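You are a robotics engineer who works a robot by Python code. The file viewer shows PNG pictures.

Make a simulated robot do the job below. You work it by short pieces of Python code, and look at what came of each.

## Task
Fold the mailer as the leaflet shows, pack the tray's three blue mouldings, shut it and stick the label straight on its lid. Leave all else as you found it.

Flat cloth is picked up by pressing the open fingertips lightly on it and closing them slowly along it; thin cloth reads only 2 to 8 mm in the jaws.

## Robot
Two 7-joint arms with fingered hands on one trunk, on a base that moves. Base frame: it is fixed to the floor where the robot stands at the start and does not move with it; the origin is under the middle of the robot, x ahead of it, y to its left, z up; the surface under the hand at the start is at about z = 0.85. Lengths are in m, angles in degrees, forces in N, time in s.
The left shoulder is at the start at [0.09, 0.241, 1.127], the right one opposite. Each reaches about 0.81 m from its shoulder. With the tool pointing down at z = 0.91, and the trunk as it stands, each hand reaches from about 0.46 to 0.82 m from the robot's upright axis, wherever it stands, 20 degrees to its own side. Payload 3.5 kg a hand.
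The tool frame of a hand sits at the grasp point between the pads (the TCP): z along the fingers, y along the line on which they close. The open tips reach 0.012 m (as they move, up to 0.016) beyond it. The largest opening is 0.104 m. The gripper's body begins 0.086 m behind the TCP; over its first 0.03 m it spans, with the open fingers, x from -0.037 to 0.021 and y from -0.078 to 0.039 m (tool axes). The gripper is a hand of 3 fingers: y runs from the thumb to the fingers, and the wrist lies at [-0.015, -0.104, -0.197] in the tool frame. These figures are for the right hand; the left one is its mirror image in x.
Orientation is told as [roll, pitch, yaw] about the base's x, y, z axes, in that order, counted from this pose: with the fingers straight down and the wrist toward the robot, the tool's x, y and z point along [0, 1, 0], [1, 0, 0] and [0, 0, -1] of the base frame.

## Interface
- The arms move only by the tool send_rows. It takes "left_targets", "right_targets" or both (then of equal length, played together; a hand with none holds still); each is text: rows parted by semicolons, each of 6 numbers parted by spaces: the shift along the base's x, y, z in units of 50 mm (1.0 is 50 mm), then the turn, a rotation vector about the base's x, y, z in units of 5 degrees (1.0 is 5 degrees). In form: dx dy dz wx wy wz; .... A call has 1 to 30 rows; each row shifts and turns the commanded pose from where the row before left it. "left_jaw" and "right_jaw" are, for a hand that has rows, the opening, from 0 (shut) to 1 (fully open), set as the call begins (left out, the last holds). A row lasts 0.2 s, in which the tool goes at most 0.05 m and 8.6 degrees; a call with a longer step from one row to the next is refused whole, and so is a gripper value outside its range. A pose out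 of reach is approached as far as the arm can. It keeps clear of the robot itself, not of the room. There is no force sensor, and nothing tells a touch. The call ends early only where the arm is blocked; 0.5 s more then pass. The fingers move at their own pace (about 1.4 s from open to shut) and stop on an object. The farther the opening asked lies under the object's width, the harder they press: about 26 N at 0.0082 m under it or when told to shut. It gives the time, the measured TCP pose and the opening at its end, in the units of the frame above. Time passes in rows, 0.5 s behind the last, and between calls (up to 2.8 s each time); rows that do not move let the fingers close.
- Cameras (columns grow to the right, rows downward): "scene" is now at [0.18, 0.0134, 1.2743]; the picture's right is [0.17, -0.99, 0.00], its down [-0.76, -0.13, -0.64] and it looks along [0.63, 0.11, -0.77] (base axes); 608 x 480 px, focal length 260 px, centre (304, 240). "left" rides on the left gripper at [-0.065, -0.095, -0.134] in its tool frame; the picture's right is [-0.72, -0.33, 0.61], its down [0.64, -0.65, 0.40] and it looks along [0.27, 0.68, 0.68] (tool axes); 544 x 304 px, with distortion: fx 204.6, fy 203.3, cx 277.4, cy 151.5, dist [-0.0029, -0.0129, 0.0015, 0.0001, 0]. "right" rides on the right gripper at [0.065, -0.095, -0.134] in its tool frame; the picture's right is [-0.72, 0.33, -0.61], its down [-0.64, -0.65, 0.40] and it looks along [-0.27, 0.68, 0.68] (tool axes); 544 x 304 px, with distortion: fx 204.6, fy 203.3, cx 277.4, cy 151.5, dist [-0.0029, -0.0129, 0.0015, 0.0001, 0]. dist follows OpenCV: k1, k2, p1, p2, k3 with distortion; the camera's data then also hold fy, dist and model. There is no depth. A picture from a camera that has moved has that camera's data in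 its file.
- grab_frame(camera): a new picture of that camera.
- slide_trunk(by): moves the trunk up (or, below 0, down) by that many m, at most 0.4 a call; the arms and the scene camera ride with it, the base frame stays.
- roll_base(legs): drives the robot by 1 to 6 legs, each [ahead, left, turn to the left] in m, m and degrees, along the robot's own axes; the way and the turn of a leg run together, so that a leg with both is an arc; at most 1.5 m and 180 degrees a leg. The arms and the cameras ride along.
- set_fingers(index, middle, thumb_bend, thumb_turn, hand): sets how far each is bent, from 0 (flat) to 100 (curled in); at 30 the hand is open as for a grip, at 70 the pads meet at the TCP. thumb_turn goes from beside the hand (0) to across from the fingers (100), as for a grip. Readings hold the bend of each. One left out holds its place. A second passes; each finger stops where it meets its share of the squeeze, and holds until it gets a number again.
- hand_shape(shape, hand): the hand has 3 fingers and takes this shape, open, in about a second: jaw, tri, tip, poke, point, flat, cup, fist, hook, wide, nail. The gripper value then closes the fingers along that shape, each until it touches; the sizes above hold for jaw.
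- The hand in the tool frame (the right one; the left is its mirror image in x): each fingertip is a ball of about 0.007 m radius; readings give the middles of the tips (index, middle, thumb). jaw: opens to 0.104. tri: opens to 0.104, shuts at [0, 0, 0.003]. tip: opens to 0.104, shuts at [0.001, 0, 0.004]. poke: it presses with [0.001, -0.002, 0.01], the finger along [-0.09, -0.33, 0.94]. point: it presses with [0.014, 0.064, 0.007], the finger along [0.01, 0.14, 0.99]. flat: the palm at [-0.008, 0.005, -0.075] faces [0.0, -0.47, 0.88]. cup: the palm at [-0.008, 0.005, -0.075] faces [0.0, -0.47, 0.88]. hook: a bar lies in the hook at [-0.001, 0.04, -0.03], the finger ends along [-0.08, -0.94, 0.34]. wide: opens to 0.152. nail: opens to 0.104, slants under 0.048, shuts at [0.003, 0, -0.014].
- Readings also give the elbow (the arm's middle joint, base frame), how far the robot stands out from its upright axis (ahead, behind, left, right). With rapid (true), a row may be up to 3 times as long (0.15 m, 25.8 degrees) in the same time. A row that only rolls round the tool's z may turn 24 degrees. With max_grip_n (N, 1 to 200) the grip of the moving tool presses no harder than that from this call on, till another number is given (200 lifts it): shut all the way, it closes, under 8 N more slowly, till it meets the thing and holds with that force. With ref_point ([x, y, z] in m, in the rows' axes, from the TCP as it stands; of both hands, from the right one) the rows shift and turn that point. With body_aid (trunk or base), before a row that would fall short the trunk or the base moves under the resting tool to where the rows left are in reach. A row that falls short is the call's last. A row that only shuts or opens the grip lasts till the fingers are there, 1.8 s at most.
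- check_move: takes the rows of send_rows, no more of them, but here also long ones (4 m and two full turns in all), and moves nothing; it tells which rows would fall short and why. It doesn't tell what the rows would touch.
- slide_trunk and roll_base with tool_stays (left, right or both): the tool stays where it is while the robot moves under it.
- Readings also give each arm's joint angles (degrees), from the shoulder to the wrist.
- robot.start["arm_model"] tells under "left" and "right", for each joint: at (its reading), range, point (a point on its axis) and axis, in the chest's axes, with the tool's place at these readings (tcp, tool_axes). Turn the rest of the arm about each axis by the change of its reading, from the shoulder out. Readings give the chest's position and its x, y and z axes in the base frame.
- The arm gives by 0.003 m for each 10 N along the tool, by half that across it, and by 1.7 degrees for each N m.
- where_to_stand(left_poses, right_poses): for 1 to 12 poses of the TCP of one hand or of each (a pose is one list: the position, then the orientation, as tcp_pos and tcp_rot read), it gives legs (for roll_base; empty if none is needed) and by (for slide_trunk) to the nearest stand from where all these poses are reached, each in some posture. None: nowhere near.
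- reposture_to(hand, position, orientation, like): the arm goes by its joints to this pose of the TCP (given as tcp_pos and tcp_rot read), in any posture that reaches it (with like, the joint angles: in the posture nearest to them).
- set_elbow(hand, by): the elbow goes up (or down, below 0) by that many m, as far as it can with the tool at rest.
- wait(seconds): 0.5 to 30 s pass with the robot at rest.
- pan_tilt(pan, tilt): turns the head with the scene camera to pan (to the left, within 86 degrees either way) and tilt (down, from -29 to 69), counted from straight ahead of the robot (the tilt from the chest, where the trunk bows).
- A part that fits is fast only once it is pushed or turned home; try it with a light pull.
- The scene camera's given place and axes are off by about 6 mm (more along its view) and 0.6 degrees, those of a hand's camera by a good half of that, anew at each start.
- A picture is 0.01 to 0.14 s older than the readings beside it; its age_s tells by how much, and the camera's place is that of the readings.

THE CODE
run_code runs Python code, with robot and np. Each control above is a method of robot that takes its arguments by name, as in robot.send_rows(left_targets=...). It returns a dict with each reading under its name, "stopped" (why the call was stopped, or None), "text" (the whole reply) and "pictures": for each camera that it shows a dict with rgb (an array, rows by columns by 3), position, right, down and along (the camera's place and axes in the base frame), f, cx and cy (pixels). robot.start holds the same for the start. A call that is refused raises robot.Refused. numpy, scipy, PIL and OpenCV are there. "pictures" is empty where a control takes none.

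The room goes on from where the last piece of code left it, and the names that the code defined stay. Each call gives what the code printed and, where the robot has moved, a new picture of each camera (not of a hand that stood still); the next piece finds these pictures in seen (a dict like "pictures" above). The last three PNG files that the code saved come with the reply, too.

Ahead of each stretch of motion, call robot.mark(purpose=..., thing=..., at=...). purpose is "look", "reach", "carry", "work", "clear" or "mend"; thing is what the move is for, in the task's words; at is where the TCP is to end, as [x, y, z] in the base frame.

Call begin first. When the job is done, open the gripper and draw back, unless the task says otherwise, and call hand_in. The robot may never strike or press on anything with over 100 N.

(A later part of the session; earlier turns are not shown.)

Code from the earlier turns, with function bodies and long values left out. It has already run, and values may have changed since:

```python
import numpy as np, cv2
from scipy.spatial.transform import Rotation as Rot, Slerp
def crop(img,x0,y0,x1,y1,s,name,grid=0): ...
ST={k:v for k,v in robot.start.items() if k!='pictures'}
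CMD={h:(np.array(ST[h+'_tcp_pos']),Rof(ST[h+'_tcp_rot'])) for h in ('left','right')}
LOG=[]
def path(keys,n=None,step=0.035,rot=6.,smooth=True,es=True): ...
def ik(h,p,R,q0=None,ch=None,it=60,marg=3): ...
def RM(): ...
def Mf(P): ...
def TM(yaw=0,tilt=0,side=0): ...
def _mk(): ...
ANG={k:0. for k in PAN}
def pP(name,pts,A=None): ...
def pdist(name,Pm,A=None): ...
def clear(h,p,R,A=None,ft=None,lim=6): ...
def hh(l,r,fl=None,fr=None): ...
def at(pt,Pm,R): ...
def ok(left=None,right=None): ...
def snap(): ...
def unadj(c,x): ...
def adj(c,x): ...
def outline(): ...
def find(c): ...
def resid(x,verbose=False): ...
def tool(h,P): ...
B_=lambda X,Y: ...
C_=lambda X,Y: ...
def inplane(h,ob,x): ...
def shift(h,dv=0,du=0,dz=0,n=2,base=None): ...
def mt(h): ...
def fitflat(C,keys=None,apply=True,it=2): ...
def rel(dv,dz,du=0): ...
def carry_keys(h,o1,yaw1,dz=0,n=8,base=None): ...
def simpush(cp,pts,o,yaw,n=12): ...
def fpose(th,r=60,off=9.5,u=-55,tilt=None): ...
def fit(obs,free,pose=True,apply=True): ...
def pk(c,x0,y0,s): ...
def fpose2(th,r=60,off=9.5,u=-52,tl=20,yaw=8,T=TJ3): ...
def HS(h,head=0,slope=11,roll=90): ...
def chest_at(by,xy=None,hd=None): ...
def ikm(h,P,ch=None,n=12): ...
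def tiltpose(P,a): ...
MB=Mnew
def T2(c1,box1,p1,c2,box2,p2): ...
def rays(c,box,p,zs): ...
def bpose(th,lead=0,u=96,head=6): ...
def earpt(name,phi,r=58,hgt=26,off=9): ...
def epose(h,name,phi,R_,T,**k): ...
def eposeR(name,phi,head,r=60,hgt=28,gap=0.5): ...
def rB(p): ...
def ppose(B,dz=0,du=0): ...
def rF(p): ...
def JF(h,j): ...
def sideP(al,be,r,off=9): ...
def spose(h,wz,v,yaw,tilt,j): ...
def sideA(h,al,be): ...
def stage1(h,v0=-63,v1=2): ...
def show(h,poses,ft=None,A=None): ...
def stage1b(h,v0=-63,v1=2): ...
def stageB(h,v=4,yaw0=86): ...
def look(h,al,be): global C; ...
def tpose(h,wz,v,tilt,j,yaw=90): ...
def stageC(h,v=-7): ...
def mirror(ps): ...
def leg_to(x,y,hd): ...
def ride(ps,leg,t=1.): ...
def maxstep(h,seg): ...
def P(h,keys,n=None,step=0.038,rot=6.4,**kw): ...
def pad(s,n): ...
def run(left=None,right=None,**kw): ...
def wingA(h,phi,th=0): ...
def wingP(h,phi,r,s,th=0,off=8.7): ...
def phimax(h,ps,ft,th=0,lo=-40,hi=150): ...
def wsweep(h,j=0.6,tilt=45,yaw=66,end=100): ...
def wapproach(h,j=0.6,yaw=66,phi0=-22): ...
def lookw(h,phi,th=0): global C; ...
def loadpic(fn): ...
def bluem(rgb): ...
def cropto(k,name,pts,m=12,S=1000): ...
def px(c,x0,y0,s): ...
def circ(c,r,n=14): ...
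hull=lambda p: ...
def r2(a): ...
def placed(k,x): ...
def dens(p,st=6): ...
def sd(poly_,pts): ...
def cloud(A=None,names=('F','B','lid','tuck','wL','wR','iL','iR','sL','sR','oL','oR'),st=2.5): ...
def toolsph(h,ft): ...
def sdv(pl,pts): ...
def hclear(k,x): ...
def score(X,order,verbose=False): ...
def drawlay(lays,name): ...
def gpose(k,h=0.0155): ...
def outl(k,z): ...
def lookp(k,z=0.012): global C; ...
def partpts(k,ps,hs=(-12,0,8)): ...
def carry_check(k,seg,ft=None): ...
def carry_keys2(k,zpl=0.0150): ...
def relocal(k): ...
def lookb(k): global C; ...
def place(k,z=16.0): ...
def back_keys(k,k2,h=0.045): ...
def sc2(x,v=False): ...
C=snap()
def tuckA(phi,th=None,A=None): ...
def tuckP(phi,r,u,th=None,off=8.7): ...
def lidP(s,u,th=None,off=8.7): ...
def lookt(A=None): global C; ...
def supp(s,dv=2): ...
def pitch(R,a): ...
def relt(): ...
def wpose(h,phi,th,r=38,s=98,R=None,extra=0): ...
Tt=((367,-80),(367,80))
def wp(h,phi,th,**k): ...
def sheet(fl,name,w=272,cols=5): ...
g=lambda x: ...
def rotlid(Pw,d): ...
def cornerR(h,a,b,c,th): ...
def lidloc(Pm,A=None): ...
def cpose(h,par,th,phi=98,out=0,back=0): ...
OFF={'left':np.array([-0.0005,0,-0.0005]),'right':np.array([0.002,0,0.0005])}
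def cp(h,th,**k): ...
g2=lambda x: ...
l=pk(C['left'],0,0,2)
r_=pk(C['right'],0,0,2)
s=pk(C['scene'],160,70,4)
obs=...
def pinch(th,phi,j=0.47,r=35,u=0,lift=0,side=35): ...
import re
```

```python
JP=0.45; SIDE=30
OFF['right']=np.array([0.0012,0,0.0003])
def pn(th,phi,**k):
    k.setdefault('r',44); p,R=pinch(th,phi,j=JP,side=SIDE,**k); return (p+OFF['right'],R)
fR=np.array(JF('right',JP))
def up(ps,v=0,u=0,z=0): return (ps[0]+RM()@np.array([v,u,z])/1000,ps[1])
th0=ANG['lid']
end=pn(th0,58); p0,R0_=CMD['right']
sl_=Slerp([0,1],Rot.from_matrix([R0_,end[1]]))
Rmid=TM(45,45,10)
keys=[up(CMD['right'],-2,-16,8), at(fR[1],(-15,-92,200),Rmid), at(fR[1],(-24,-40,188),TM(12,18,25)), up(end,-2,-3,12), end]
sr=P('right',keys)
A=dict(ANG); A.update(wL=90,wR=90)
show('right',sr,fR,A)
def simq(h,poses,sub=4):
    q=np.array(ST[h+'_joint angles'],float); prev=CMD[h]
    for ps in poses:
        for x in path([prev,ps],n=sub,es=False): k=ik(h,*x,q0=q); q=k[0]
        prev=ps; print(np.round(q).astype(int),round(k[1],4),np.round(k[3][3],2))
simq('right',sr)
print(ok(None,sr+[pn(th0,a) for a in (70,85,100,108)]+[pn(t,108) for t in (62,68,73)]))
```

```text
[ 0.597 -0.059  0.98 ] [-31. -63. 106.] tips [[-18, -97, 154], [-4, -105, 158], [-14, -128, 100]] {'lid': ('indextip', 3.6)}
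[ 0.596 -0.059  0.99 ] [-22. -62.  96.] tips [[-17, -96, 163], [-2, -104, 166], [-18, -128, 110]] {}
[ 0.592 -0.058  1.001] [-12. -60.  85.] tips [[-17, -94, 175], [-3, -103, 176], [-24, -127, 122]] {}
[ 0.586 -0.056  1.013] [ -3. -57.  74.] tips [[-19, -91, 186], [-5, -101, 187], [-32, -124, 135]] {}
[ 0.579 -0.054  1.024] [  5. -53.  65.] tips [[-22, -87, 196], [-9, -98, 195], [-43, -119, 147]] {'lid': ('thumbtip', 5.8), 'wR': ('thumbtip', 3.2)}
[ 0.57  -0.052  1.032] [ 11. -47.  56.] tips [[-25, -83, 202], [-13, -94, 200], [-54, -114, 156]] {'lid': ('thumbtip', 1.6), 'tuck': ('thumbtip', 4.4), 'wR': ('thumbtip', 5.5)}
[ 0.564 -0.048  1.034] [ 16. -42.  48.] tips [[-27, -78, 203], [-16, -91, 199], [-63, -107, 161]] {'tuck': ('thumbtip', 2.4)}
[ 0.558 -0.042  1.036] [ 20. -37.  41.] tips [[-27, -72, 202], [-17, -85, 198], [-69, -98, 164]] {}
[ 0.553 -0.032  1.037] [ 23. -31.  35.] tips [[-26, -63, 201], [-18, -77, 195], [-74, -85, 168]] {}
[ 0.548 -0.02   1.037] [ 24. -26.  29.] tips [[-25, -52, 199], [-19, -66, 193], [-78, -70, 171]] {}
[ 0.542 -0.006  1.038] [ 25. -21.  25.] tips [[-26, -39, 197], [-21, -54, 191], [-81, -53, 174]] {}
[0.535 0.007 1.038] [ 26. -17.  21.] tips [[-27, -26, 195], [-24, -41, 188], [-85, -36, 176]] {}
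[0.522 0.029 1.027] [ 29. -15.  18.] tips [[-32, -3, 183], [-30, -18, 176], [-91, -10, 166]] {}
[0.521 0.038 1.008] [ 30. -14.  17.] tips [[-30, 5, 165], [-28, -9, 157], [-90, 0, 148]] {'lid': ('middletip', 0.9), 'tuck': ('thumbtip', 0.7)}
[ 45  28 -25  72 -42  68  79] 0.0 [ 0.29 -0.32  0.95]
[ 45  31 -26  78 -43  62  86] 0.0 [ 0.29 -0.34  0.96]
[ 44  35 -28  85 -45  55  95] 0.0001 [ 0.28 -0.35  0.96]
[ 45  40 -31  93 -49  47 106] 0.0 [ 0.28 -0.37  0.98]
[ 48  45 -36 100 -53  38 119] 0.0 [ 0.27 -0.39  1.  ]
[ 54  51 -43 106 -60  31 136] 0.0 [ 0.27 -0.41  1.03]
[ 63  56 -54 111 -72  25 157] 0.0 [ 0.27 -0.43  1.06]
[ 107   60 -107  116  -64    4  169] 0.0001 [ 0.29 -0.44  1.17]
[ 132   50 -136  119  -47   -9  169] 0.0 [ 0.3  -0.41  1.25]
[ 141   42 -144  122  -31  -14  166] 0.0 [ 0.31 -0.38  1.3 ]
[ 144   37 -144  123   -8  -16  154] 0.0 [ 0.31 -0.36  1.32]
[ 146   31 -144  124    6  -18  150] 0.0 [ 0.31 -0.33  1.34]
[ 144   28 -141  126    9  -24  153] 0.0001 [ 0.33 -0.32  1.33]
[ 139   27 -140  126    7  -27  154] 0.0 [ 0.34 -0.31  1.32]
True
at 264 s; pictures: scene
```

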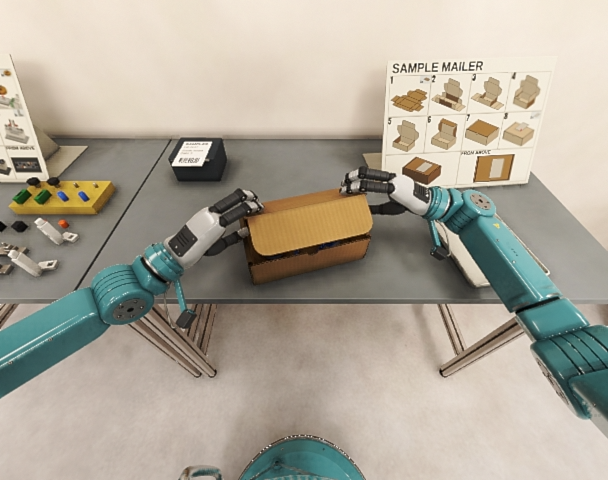

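```python
SIDE=15
end=pn(th0,58)
keys=[up(CMD['right'],-2,-16,10), at(fR[1],(-22,-88,212),TM(50,60,-5)), at(fR[1],(-32,-45,228),TM(18,52,0)), at(fR[1],(-32,-20,205),TM(4,28,10)), up(end,-2,-2,12), end]
sr=P('right',keys,rot=7.2)
show('right',sr,fR,A)
rest=[pn(th0,a) for a in (70,85,100,108)]+[pn(t,108) for t in (62,68,73)]
simq('right',sr+rest)
print(ok(None,sr+rest))
```

```text
[ 0.597 -0.059  0.981] [-32. -63. 107.] tips [[-19, -97, 155], [-4, -105, 159], [-14, -128, 101]] {'lid': ('indextip', 4.3)}
[ 0.592 -0.057  0.997] [-25. -63.  98.] tips [[-20, -94, 171], [-6, -103, 175], [-20, -126, 118]] {}
[ 0.581 -0.053  1.019] [-18. -62.  88.] tips [[-27, -87, 193], [-14, -96, 196], [-33, -119, 140]] {'lid': ('thumbtip', 5.4), 'wR': ('thumbtip', 2.6)}
[ 0.568 -0.048  1.036] [-11. -60.  76.] tips [[-35, -78, 210], [-22, -89, 211], [-46, -109, 158]] {'lid': ('thumbtip', -5.5), 'tuck': ('thumbtip', -0.5), 'wR': ('thumbtip', -2.2)}
[ 0.559 -0.04   1.044] [ -7. -59.  67.] tips [[-37, -69, 217], [-26, -81, 218], [-55, -98, 165]] {'lid': ('thumbtip', 2.7), 'tuck': ('thumbtip', 0.5)}
[ 0.552 -0.029  1.05 ] [ -4. -57.  57.] tips [[-38, -57, 222], [-28, -71, 223], [-61, -84, 171]] {}
[ 0.545 -0.016  1.054] [ -2. -55.  48.] tips [[-38, -44, 226], [-30, -59, 227], [-66, -68, 176]] {}
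[ 0.539 -0.003  1.057] [ -1. -53.  39.] tips [[-37, -33, 228], [-31, -49, 228], [-71, -53, 179]] {}
[0.533 0.007 1.056] [  3. -48.  31.] tips [[-37, -24, 226], [-32, -40, 226], [-76, -40, 181]] {}
[0.528 0.016 1.055] [  7. -42.  25.] tips [[-36, -15, 222], [-32, -31, 221], [-81, -27, 181]] {}
[0.524 0.024 1.051] [  9. -35.  20.] tips [[-35, -8, 216], [-32, -25, 214], [-85, -17, 181]] {}
[0.522 0.03  1.047] [ 11. -29.  16.] tips [[-33, -4, 209], [-32, -20, 207], [-88, -9, 179]] {}
[0.521 0.032 1.042] [ 12. -23.  16.] tips [[-33, -1, 201], [-31, -18, 198], [-89, -6, 177]] {}
[0.52  0.034 1.034] [ 14. -17.  16.] tips [[-32, 1, 190], [-31, -16, 186], [-91, -5, 171]] {}
[0.52  0.036 1.023] [ 15. -13.  17.] tips [[-31, 3, 178], [-30, -14, 173], [-92, -3, 163]] {}
[0.522 0.039 1.008] [ 15. -12.  17.] tips [[-29, 6, 161], [-28, -11, 157], [-90, 0, 148]] {'lid': ('middletip', 0.9), 'tuck': ('thumbtip', 0.7)}
[ 46  28 -25  72 -42  69  79] 0.0 [ 0.3  -0.32  0.95]
[ 43  32 -25  81 -43  60  86] 0.0 [ 0.28 -0.34  0.95]
[ 41  37 -26  93 -46  49  95] 0.0 [ 0.27 -0.36  0.96]
[ 40  43 -29 104 -51  36 106] 0.0 [ 0.26 -0.39  0.97]
[ 42  49 -36 114 -58  20 118] 0.0 [ 0.25 -0.41  0.99]
[ 74  62 -79 123 -63 -10 134] 0.0001 [ 0.27 -0.44  1.09]
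[  93   60 -100  130  -35  -28  113] 0.0 [ 0.29 -0.44  1.13]
[  98   54 -104  136  -22  -46  104] 0.0 [ 0.31 -0.42  1.15]
[ 102   49 -104  139   -9  -57  100] 0.0 [ 0.33 -0.4   1.16]
[ 105   44 -103  139    4  -63  100] 0.0 [ 0.35 -0.38  1.18]
[ 108   40 -101  138   16  -68  100] 0.0 [ 0.36 -0.36  1.19]
[110  37 -99 136  26 -70 101] 0.0002 [ 0.37 -0.35  1.2 ]
[112  36 -98 132  35 -67  99] 0.0 [ 0.37 -0.35  1.21]
[112  36 -98 129  42 -64  96] 0.0001 [ 0.37 -0.35  1.21]
[112  36 -98 127  48 -61  93] 0.0001 [ 0.37 -0.34  1.21]
[110  35 -99 125  47 -60  93] 0.0 [ 0.37 -0.34  1.2 ]
[ 106   36 -100  129   32  -62   99] 0.0 [ 0.37 -0.35  1.18]
[ 102   37 -101  132   18  -64  102] 0.0 [ 0.37 -0.35  1.16]
[  99   37 -102  131   11  -64  104] 0.0001 [ 0.37 -0.35  1.15]
[  99   36 -102  129   12  -63  103] 0.0 [ 0.37 -0.35  1.15]
[  95   37 -104  131    1  -64  106] 0.0002 [ 0.37 -0.35  1.13]
[  89   37 -106  131  -12  -66  108] 0.0 [ 0.37 -0.35  1.1 ]
[  84   37 -107  130  -24  -68  111] 0.0 [ 0.36 -0.35  1.08]
True
at 264 s; pictures: scene
```

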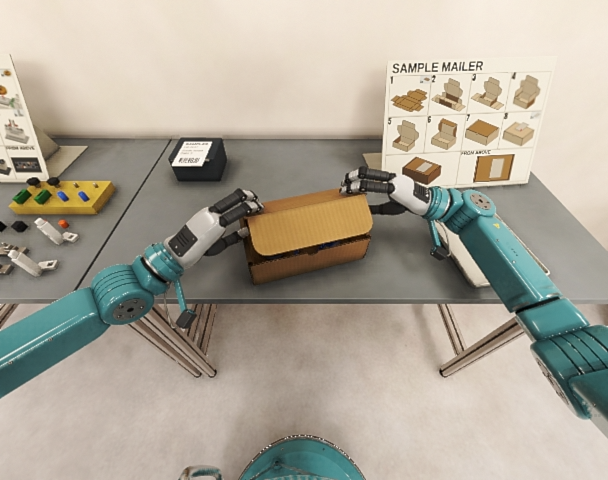

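```python
keys=[up(CMD['right'],0,-18,10), at(fR[1],(-5,-108,210),TM(50,60,-5)), at(fR[1],(-18,-52,228),TM(18,52,0)), at(fR[1],(-28,-20,203),TM(4,28,10)), up(end,-2,-2,12), end]
sr=P('right',keys,rot=7.2)
cl=[clear('right',*ps,A,fR,5) for ps in sr]; print(cl)
sl=[up(CMD['left'],0,8,0)]
print([hh(sl[0],ps,None,fR)[0] for ps in sr])
if all(v[1]>3 for c_ in cl[:-1] for v in c_.values()):
    robot.mark(purpose='reach',thing='tuck flap of the mailer lid',at=[float(x) for x in end[0]])
    r=run(sl,sr,rj=JP)
    ANG.update(wL=89,wR=89)
    lookt(ANG)
```

```text
[{'lid': ('indextip', 4.7)}, {}, {}, {}, {}, {'lid': ('thumbtip', 4.0), 'tuck': ('thumbtip', 4.9)}, {}, {}, {}, {}, {}, {}, {}, {}, {}, {'lid': ('middletip', 0.9), 'tuck': ('thumbtip', 0.7)}]
[167, 169, 172, 176, 174, 163, 148, 133, 122, 110, 98, 90, 84, 78, 72, 65]
left t 268.4 pos [0.5335 0.1518 0.9707] rpy [31.6, -63.1, -73.9] err mm [0.1 0.9 1. ] deg [-0.1 -0.   0.2] gap 0.0496 bend [51.0, 50.0, 50.0, 100.0] q [26.9, 52.7, -44.3, 118.9, 50.0, 13.0, -15.3]
right t 268.4 pos [0.5203 0.0395 1.0083] rpy [15.0, -11.6, 16.5] err mm [-1.2  0.5  0.7] deg [-0.   0.1 -0.3] gap 0.0478 bend [52.0, 52.0, 50.0, 100.0] q [80.6, 32.0, -67.4, 125.5, 42.1, -79.2, 73.3]
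L [[-19.0, 83.0, 146.0], [-4.0, 91.0, 149.0], [-13.0, 116.0, 90.0]] R [[-29.0, 6.0, 161.0], [-29.0, -10.0, 159.0], [-90.0, 1.0, 148.0]]
at 268 s; pictures: scene, right, left, a.png, b.png, c.png
```

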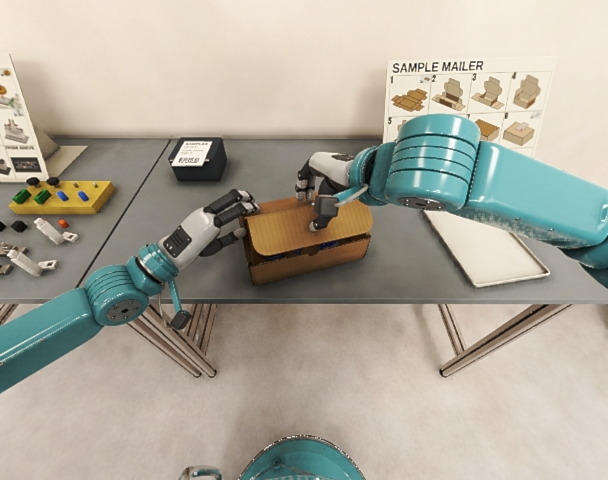

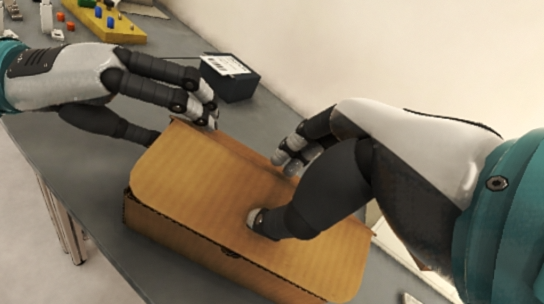

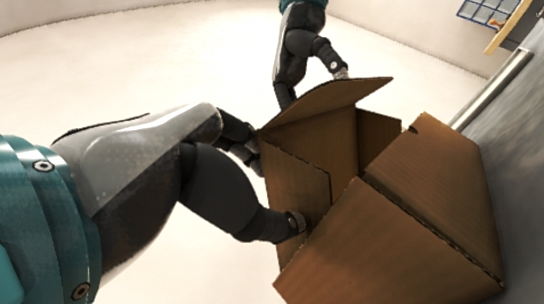

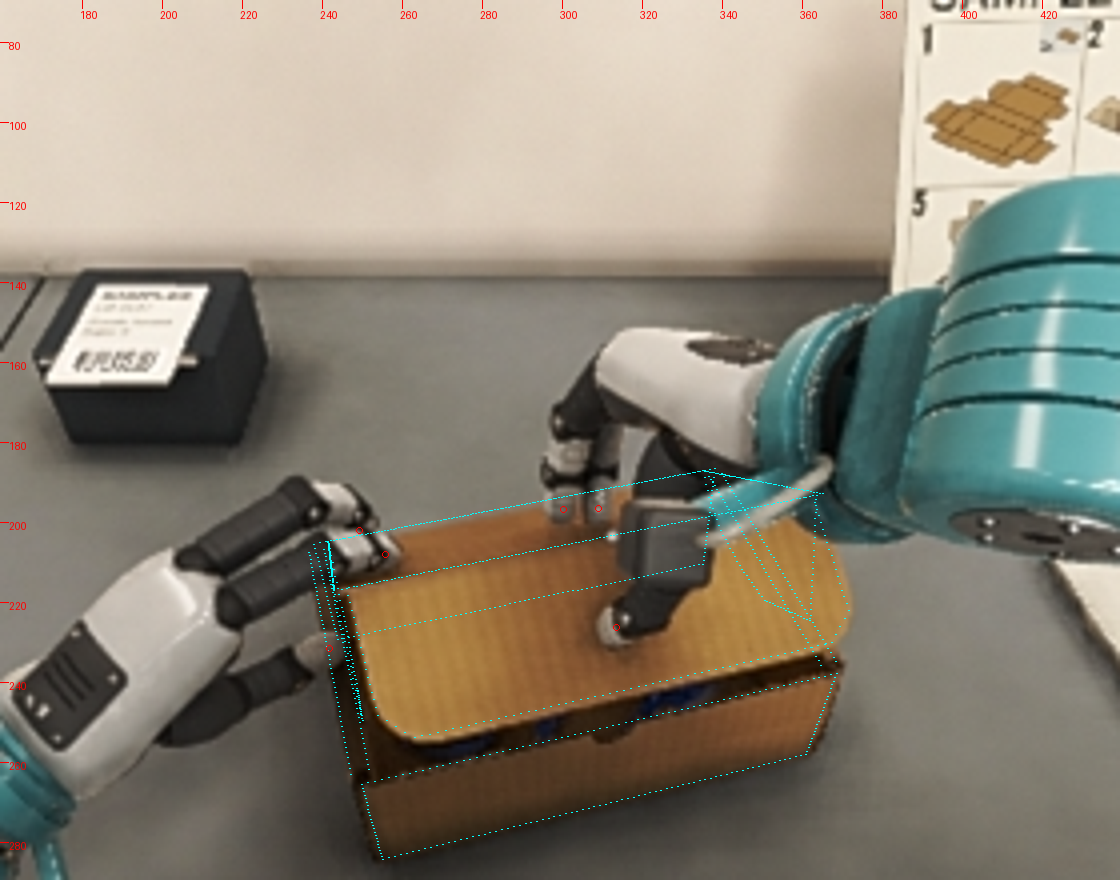

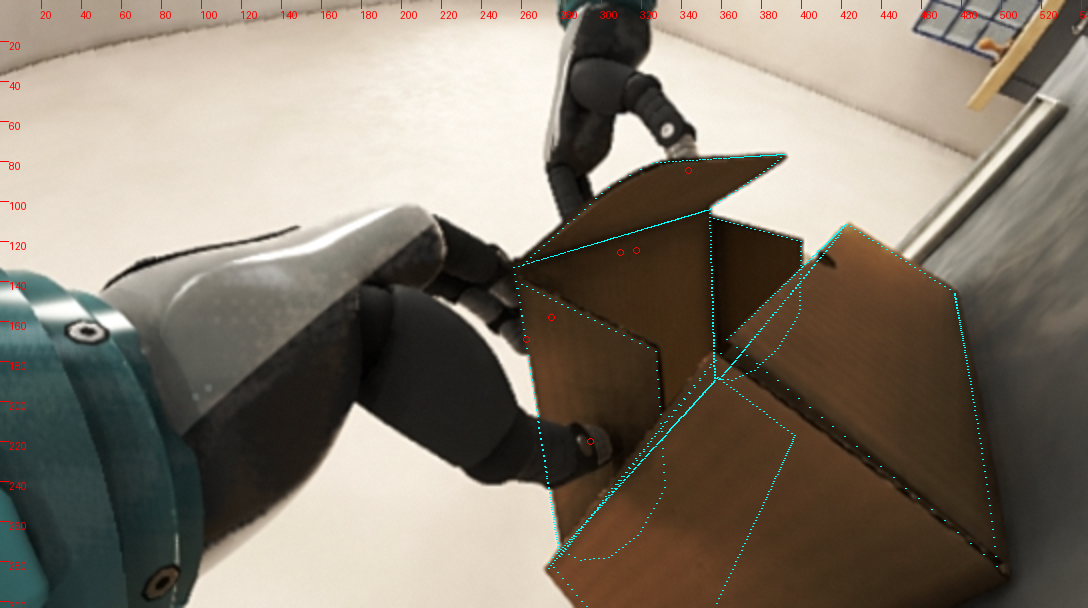

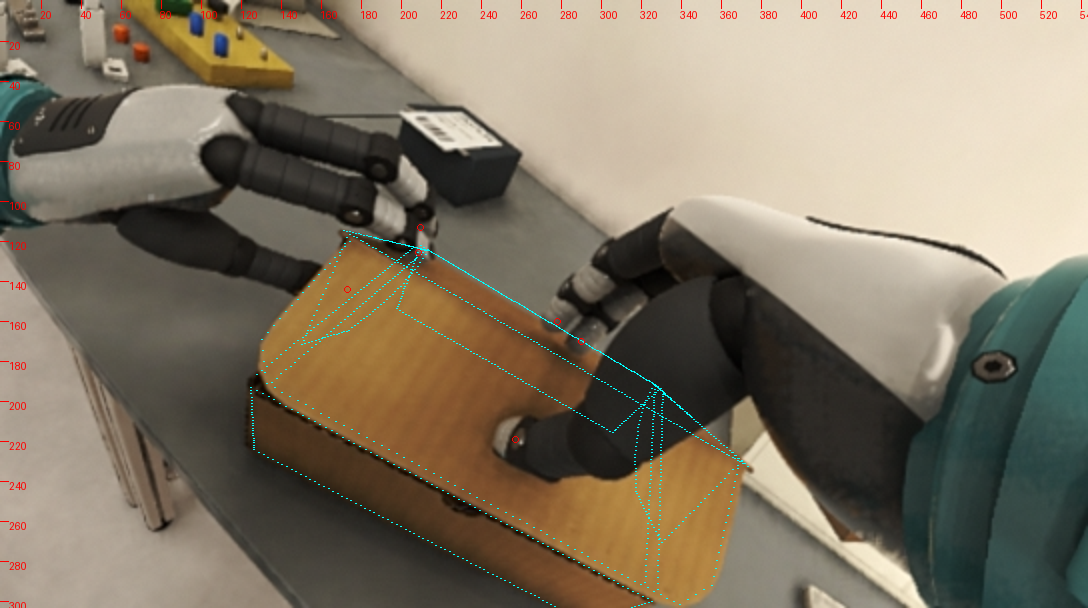

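```python
fL=np.array(JF('left',0.48))
best=None
for yaw in np.arange(-100,-75,0.5):
    R=pitch(TM(yaw,10),-14); ps=at(fL[0],(85.3,-25,66),R); T=Mf(ps[0]+fL@R.T)
    e=abs(T[2,0]-85.9)
    if best is None or e<best[0]: best=(e,yaw,ps)
print(best[:2]); blk=best[2]
p0,R0_=CMD['left']; s_=Slerp([0,1],Rot.from_matrix([R0_,blk[1]]))
keys=[up(CMD['left'],6,14,14),at(fL[0],(45,85,172),s_(0.45).as_matrix()),at(fL[0],(92,15,125),s_(0.85).as_matrix()),up(blk,9,3,14),up(blk,4,0,0)]
sl=P('left',keys,rot=7.2)+[blk]
show('left',sl,fL)
print([hh(ps,CMD['right'],fL,fR)[0] for ps in sl]); simq('left',sl); print(ok(sl,None))
```

```text
(np.float64(0.01397504079859857), np.float64(-87.5))
[0.535 0.166 0.983] [ 32. -63. -74.] tips [[-13, 96, 159], [1, 104, 163], [-8, 129, 103]] {}
[0.539 0.17  0.99 ] [ 26. -59. -71.] tips [[-7, 98, 164], [8, 105, 168], [-4, 134, 110]] {}
[0.549 0.174 0.997] [ 20. -55. -68.] tips [[3, 97, 169], [19, 103, 172], [5, 137, 118]] {}
[0.562 0.177 1.002] [ 14. -49. -66.] tips [[18, 94, 172], [34, 99, 175], [18, 139, 125]] {}
[0.579 0.179 1.005] [  9. -43. -64.] tips [[35, 89, 173], [51, 93, 175], [33, 138, 130]] {}
[0.596 0.178 1.005] [  4. -37. -64.] tips [[51, 82, 170], [68, 85, 171], [48, 135, 133]] {}
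[0.617 0.167 0.998] [ -0. -30. -64.] tips [[68, 64, 160], [84, 67, 160], [65, 121, 129]] {}
[0.637 0.151 0.986] [ -4. -24. -65.] tips [[82, 41, 145], [98, 43, 144], [79, 101, 120]] {}
[0.653 0.133 0.972] [ -8. -18. -66.] tips [[91, 19, 129], [108, 21, 126], [89, 81, 109]] {}
[0.663 0.114 0.954] [-11. -14. -67.] tips [[95, -2, 108], [112, -1, 105], [94, 61, 93]] {}
[0.669 0.097 0.932] [-14. -10. -68.] tips [[95, -20, 84], [111, -19, 80], [95, 44, 73]] {}
[0.665 0.091 0.914] [-14.  -9. -68.] tips [[89, -25, 66], [106, -24, 62], [90, 39, 55]] {'B': ('thumb', 2.6), 'lid': ('thumb', 4.6)}
[0.661 0.09  0.914] [-14.  -9. -68.] tips [[85, -25, 66], [102, -24, 62], [86, 39, 55]] {'B': ('thumb', -1.4), 'lid': ('thumb', 0.8)}
[78, 81, 83, 85, 88, 92, 92, 94, 101, 107, 112, 110, 107]
[ 28  56 -44 120  51  14 -13] 0.0001 [0.19 0.53 0.99]
[ 34  60 -47 121  52   9  -8] 0.0 [0.2  0.54 1.01]
[ 49  64 -58 120  52   6   2] 0.0 [0.22 0.55 1.05]
[ 76  66 -83 117  48   7  18] 0.0 [0.25 0.56 1.1 ]
[ 105   62 -112  111   40   11   38] 0.0 [0.28 0.54 1.16]
[ 122   52 -131  103   36   18   54] 0.0 [0.31 0.52 1.22]
[ 127   40 -141   93   34   26   66] 0.0 [0.34 0.47 1.25]
[ 126   29 -144   80   29   34   80] 0.0 [0.37 0.42 1.26]
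[ 121   21 -144   67   22   42   92] 0.0 [0.39 0.38 1.24]
[ 115   13 -144   53   17   50  101] 0.0 [0.4  0.34 1.22]
[ 108    6 -144   37   14   59  107] 0.0 [0.41 0.3  1.18]
[ 106    4 -144   35   14   58  107] 0.0 [0.41 0.3  1.17]
[ 107    5 -144   38   14   57  106] 0.0 [0.41 0.3  1.17]
True
at 268 s; pictures: scene
```

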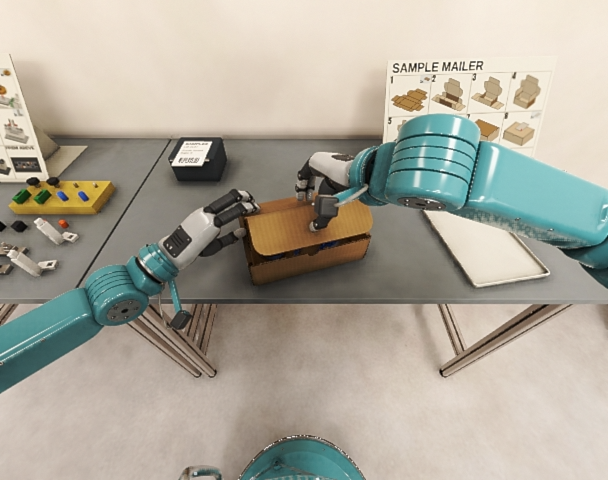

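```python
keys=[up(CMD['left'],6,14,14),at(fL[0],(35,92,175),TM(-66,48)),at(fL[0],(92,20,128),pitch(TM(-80,18),-8)),up(blk,9,3,14),up(blk,4.5,0,0)]
sl=P('left',keys,rot=7.2)+[up(blk,0.5)]
cl=[clear('left',*ps,None,fL,5) for ps in sl]; print(cl); simq('left',sl)
if all(v[1]>2 for c_ in cl[:-1] for v in c_.values()):
    robot.mark(purpose='reach',thing='back wall of the mailer (steady it)',at=[float(x) for x in blk[0]])
    r=run(sl,None)
    lookt(ANG)
```

```text
[{}, {}, {}, {}, {}, {}, {}, {}, {}, {}, {}, {'B': ('thumb', 3.1)}, {'B': ('thumb', -0.9), 'lid': ('thumb', 1.3)}]
[ 28  56 -44 120  51  13 -13] 0.0001 [0.19 0.53 0.99]
[ 31  58 -42 122  55   7 -10] 0.0001 [0.19 0.54 1.  ]
[ 37  59 -43 121  59   0  -5] 0.0 [0.21 0.54 1.02]
[ 48  61 -51 119  66  -6  -2] 0.0 [0.23 0.54 1.04]
[ 65  61 -65 114  86 -10 -12] 0.0 [0.26 0.54 1.07]
[ 70  56 -64 106  98 -23 -22] 0.0 [0.28 0.53 1.08]
[ 76  49 -65  96 102 -35 -25] 0.0 [0.32 0.5  1.08]
[ 80  41 -67  85 105 -45 -28] 0.0 [0.35 0.47 1.09]
[ 84  32 -69  72 107 -54 -32] 0.0 [0.37 0.43 1.1 ]
[ 86  23 -69  56 110 -62 -40] 0.0 [0.39 0.38 1.1 ]
[ 87  12 -69  38 112 -69 -49] 0.0 [0.41 0.33 1.1 ]
[ 86  10 -69  35 112 -69 -52] 0.0001 [0.41 0.32 1.1 ]
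[ 86  12 -70  38 112 -68 -50] 0.0 [0.41 0.33 1.09]
left t 271.5 pos [0.6627 0.0905 0.9134] rpy [-14.2, -9.0, -68.2] err mm [ 0.8  0.4 -0.2] deg [0.1 0.1 0.2] gap 0.0501 bend [51.0, 50.0, 50.0, 100.0] q [85.2, 11.5, -68.5, 38.2, 110.6, -68.0, -49.5]
L [[87.0, -25.0, 66.0], [103.0, -24.0, 61.0], [88.0, 39.0, 55.0]] R [[-29.0, 6.0, 162.0], [-29.0, -10.0, 159.0], [-90.0, 1.0, 148.0]]
at 271 s; pictures: scene, left, a.png, b.png, c.png
```

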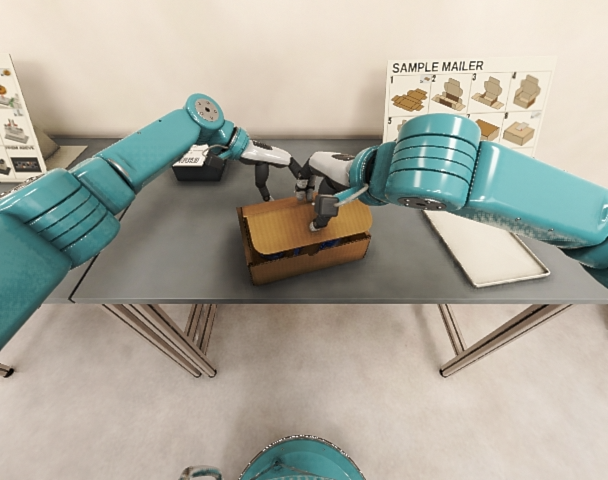

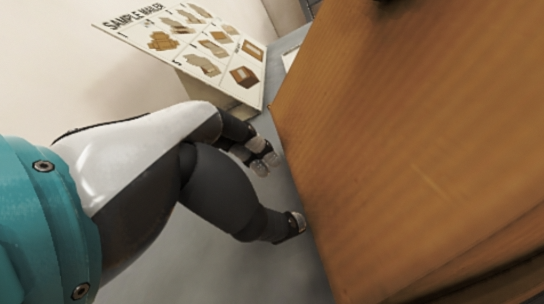

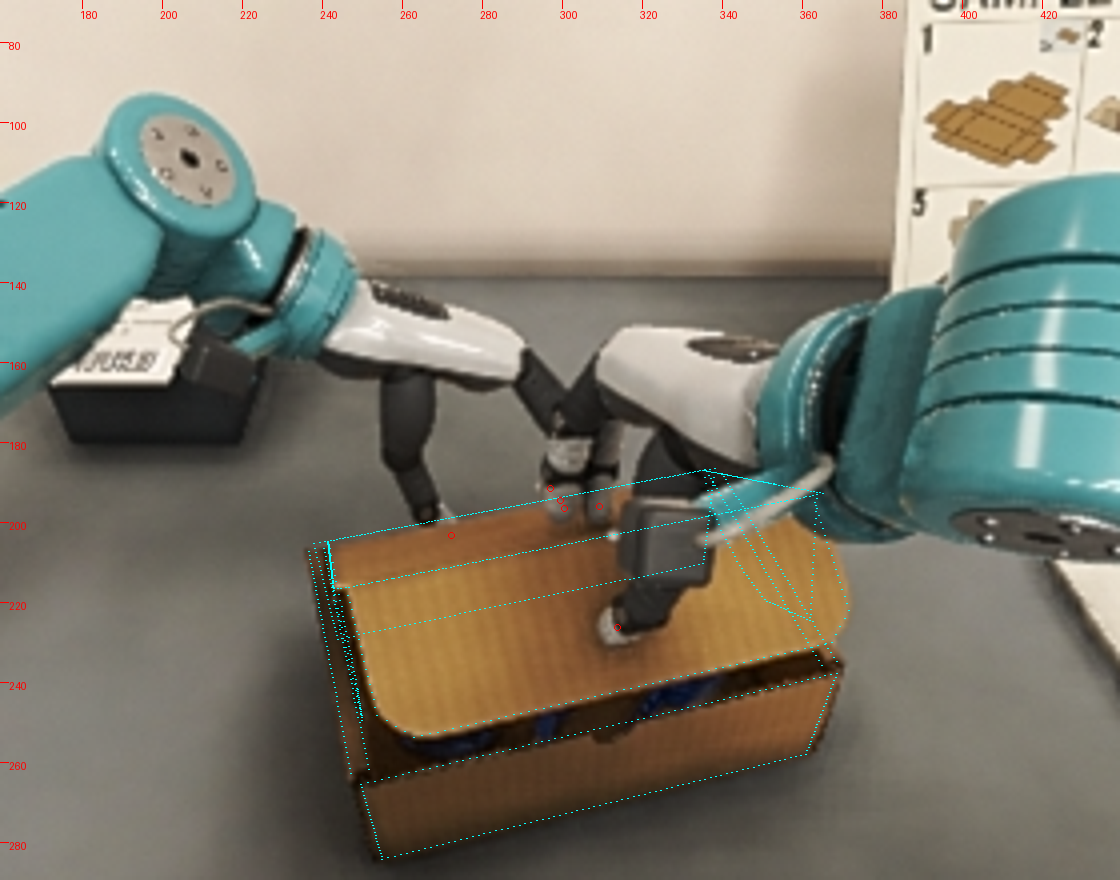

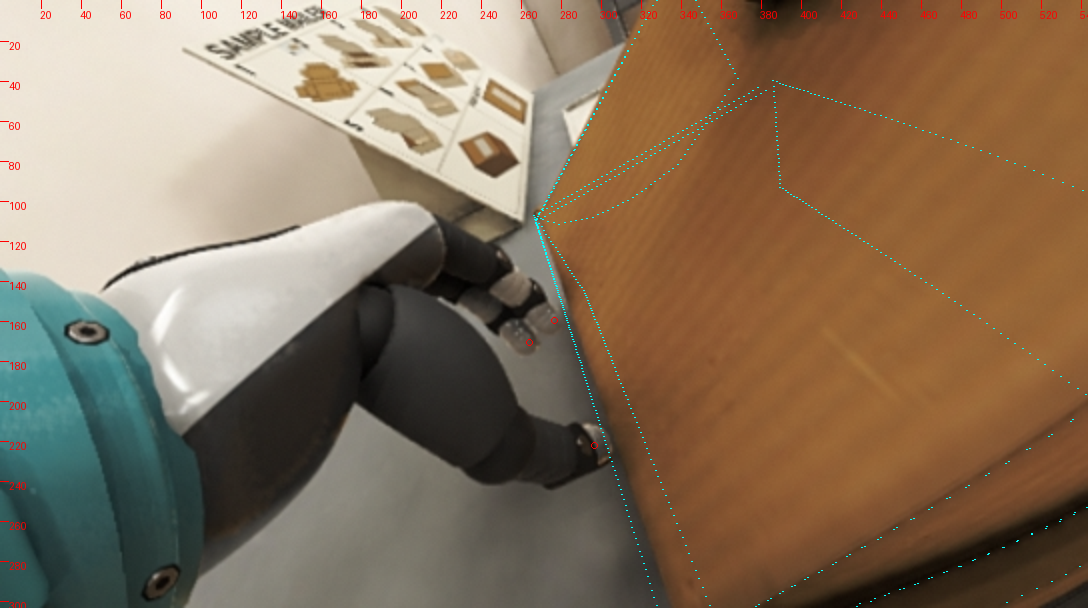

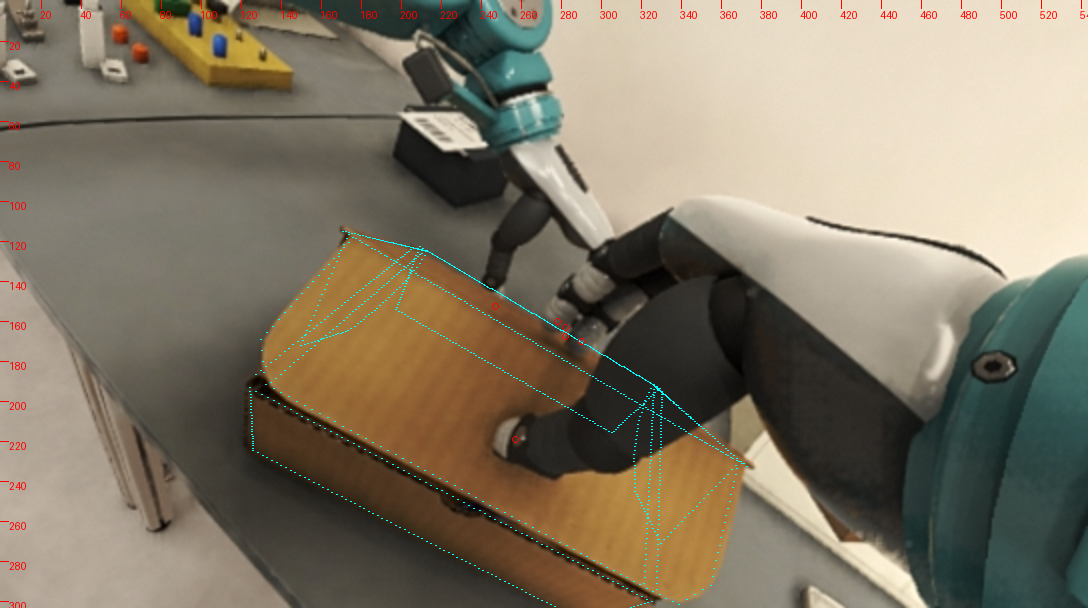

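```python
sr=[pn(t,a) for t,a in ((58,60),(58,66),(58.5,74),(59,83),(59.5,92),(60,100),(60.5,105),(61,108))]
sl=[up(CMD['left'],-3)]
robot.mark(purpose='work',thing='tuck flap of the mailer lid (fold in)',at=[float(x) for x in sr[-1][0]])
r=run(sl,sr)
ANG.update(lid=60,tuck=104)
lookt(ANG)
```

```text
left t 273.6 pos [0.661  0.0901 0.9135] rpy [-14.1, -9.0, -68.1] err mm [ 1.9  0.8 -0.1] deg [ 0.1 -0.   0.3] gap 0.0499 bend [51.0, 50.0, 50.0, 100.0] q [84.9, 12.4, -68.6, 40.0, 110.3, -67.5, -48.5]
right t 273.6 pos [0.5345 0.0426 0.9785] rpy [15.2, -32.6, 16.6] err mm [-2.3 -1.  -0.7] deg [ 0.2  0.  -0. ] gap 0.0487 bend [52.0, 52.0, 52.0, 100.0] q [67.6, 36.2, -74.3, 130.8, 5.3, -66.6, 79.4]
L [[85.0, -25.0, 66.0], [102.0, -23.0, 62.0], [86.0, 40.0, 55.0]] R [[-18.0, 5.0, 143.0], [-17.0, -11.0, 140.0], [-72.0, -0.0, 108.0]]
at 274 s; pictures: scene, right, a.png, b.png, c.png
```

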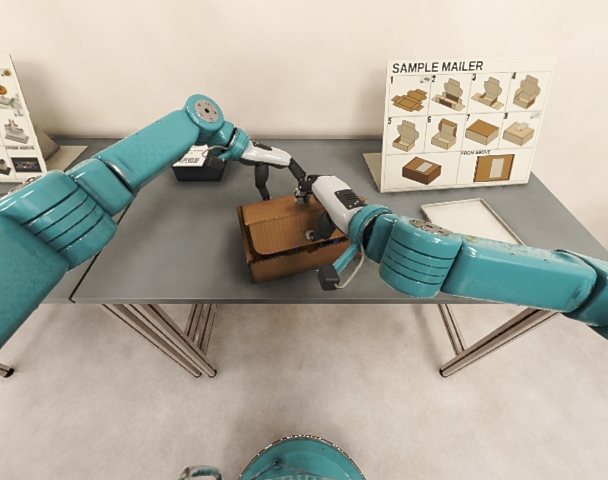

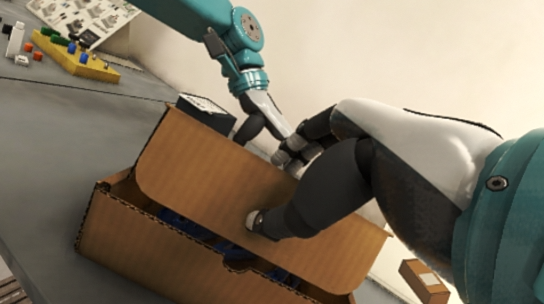

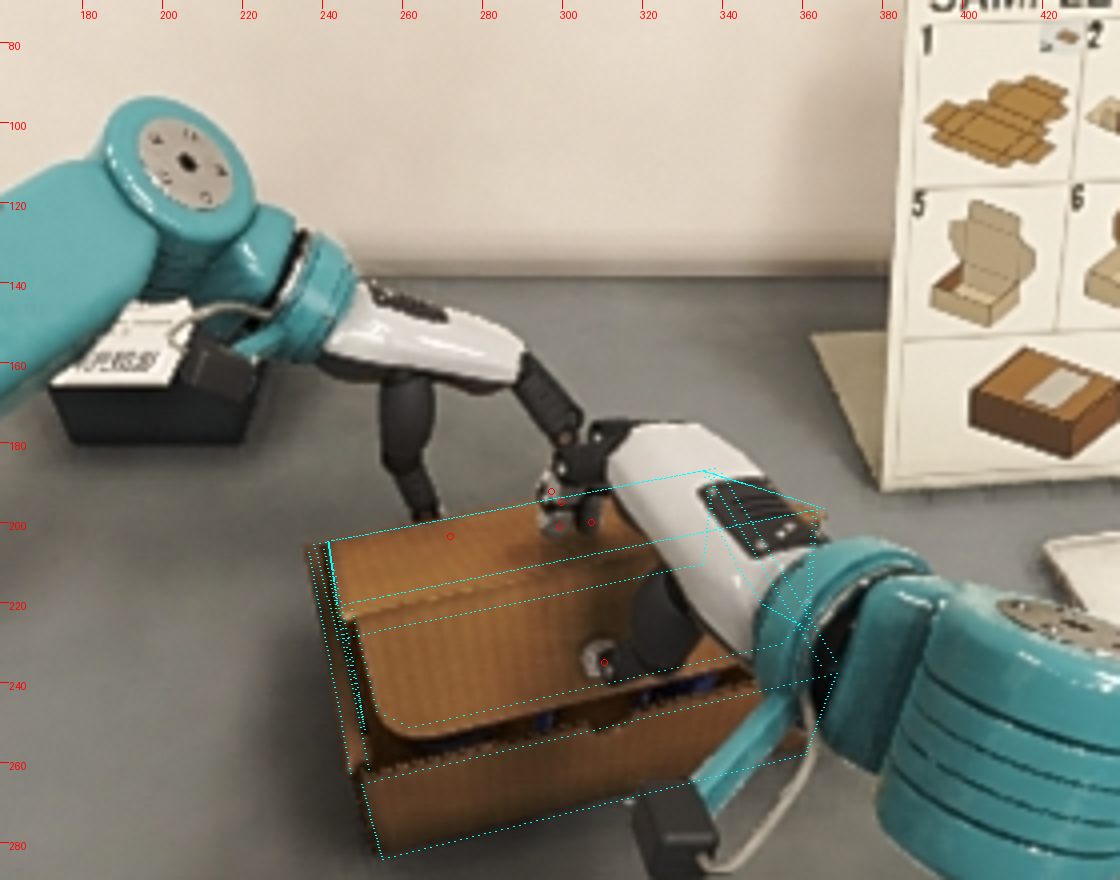

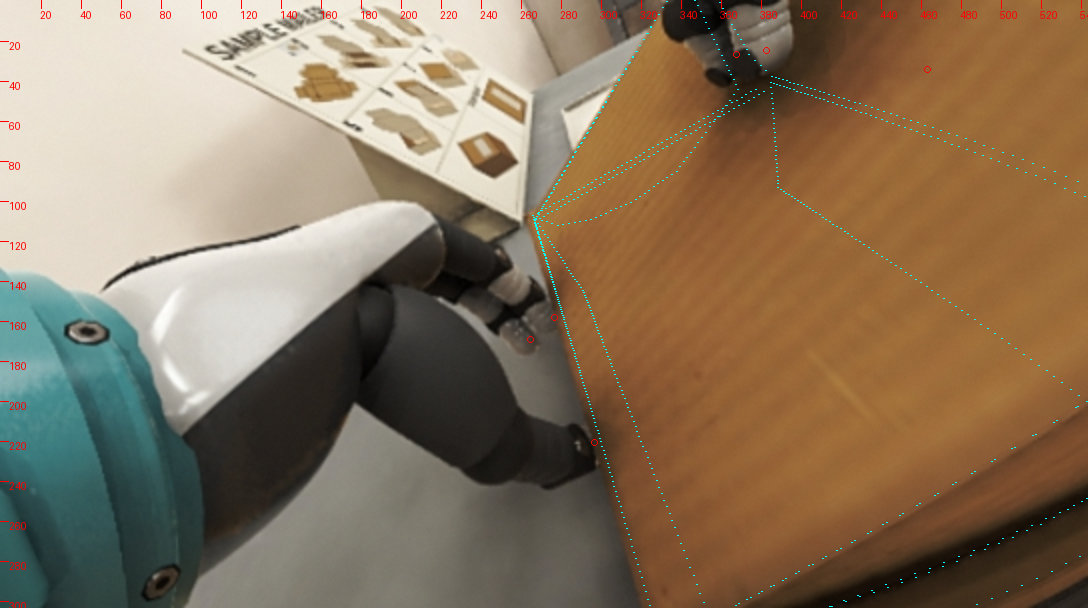

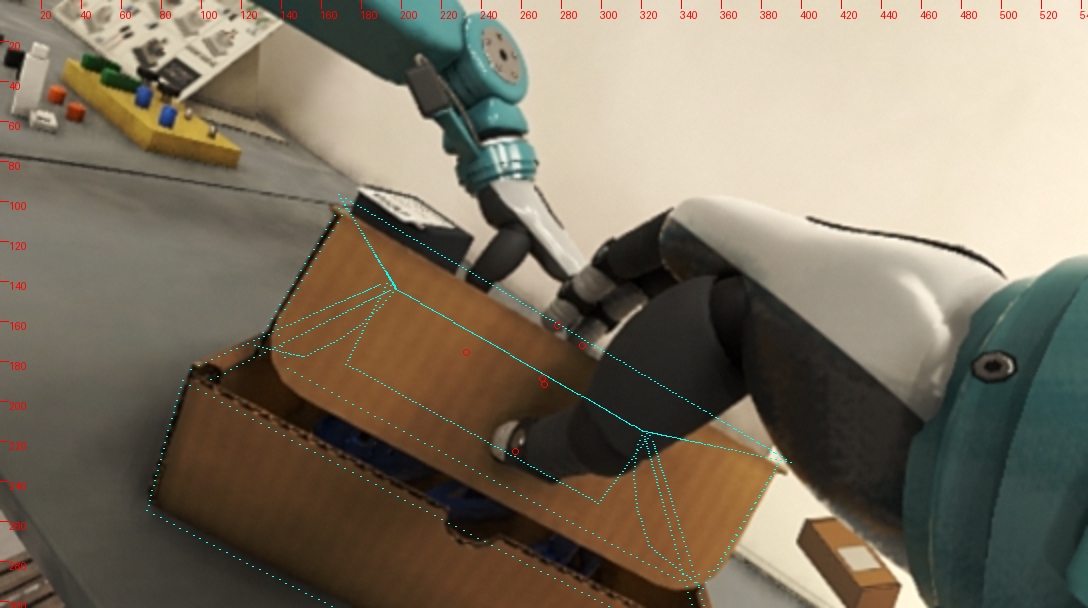

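```python
crop(g(C['right']['rgb']),60,85,260,275,5,'a.png',20); crop(g(C['right']['rgb']),220,184,420,304,5,'b.png',20); crop(g(C['scene']['rgb']),230,180,380,295,8,'c.png',20)
```

```text
at 274 s; pictures: a.png, b.png, c.png
```

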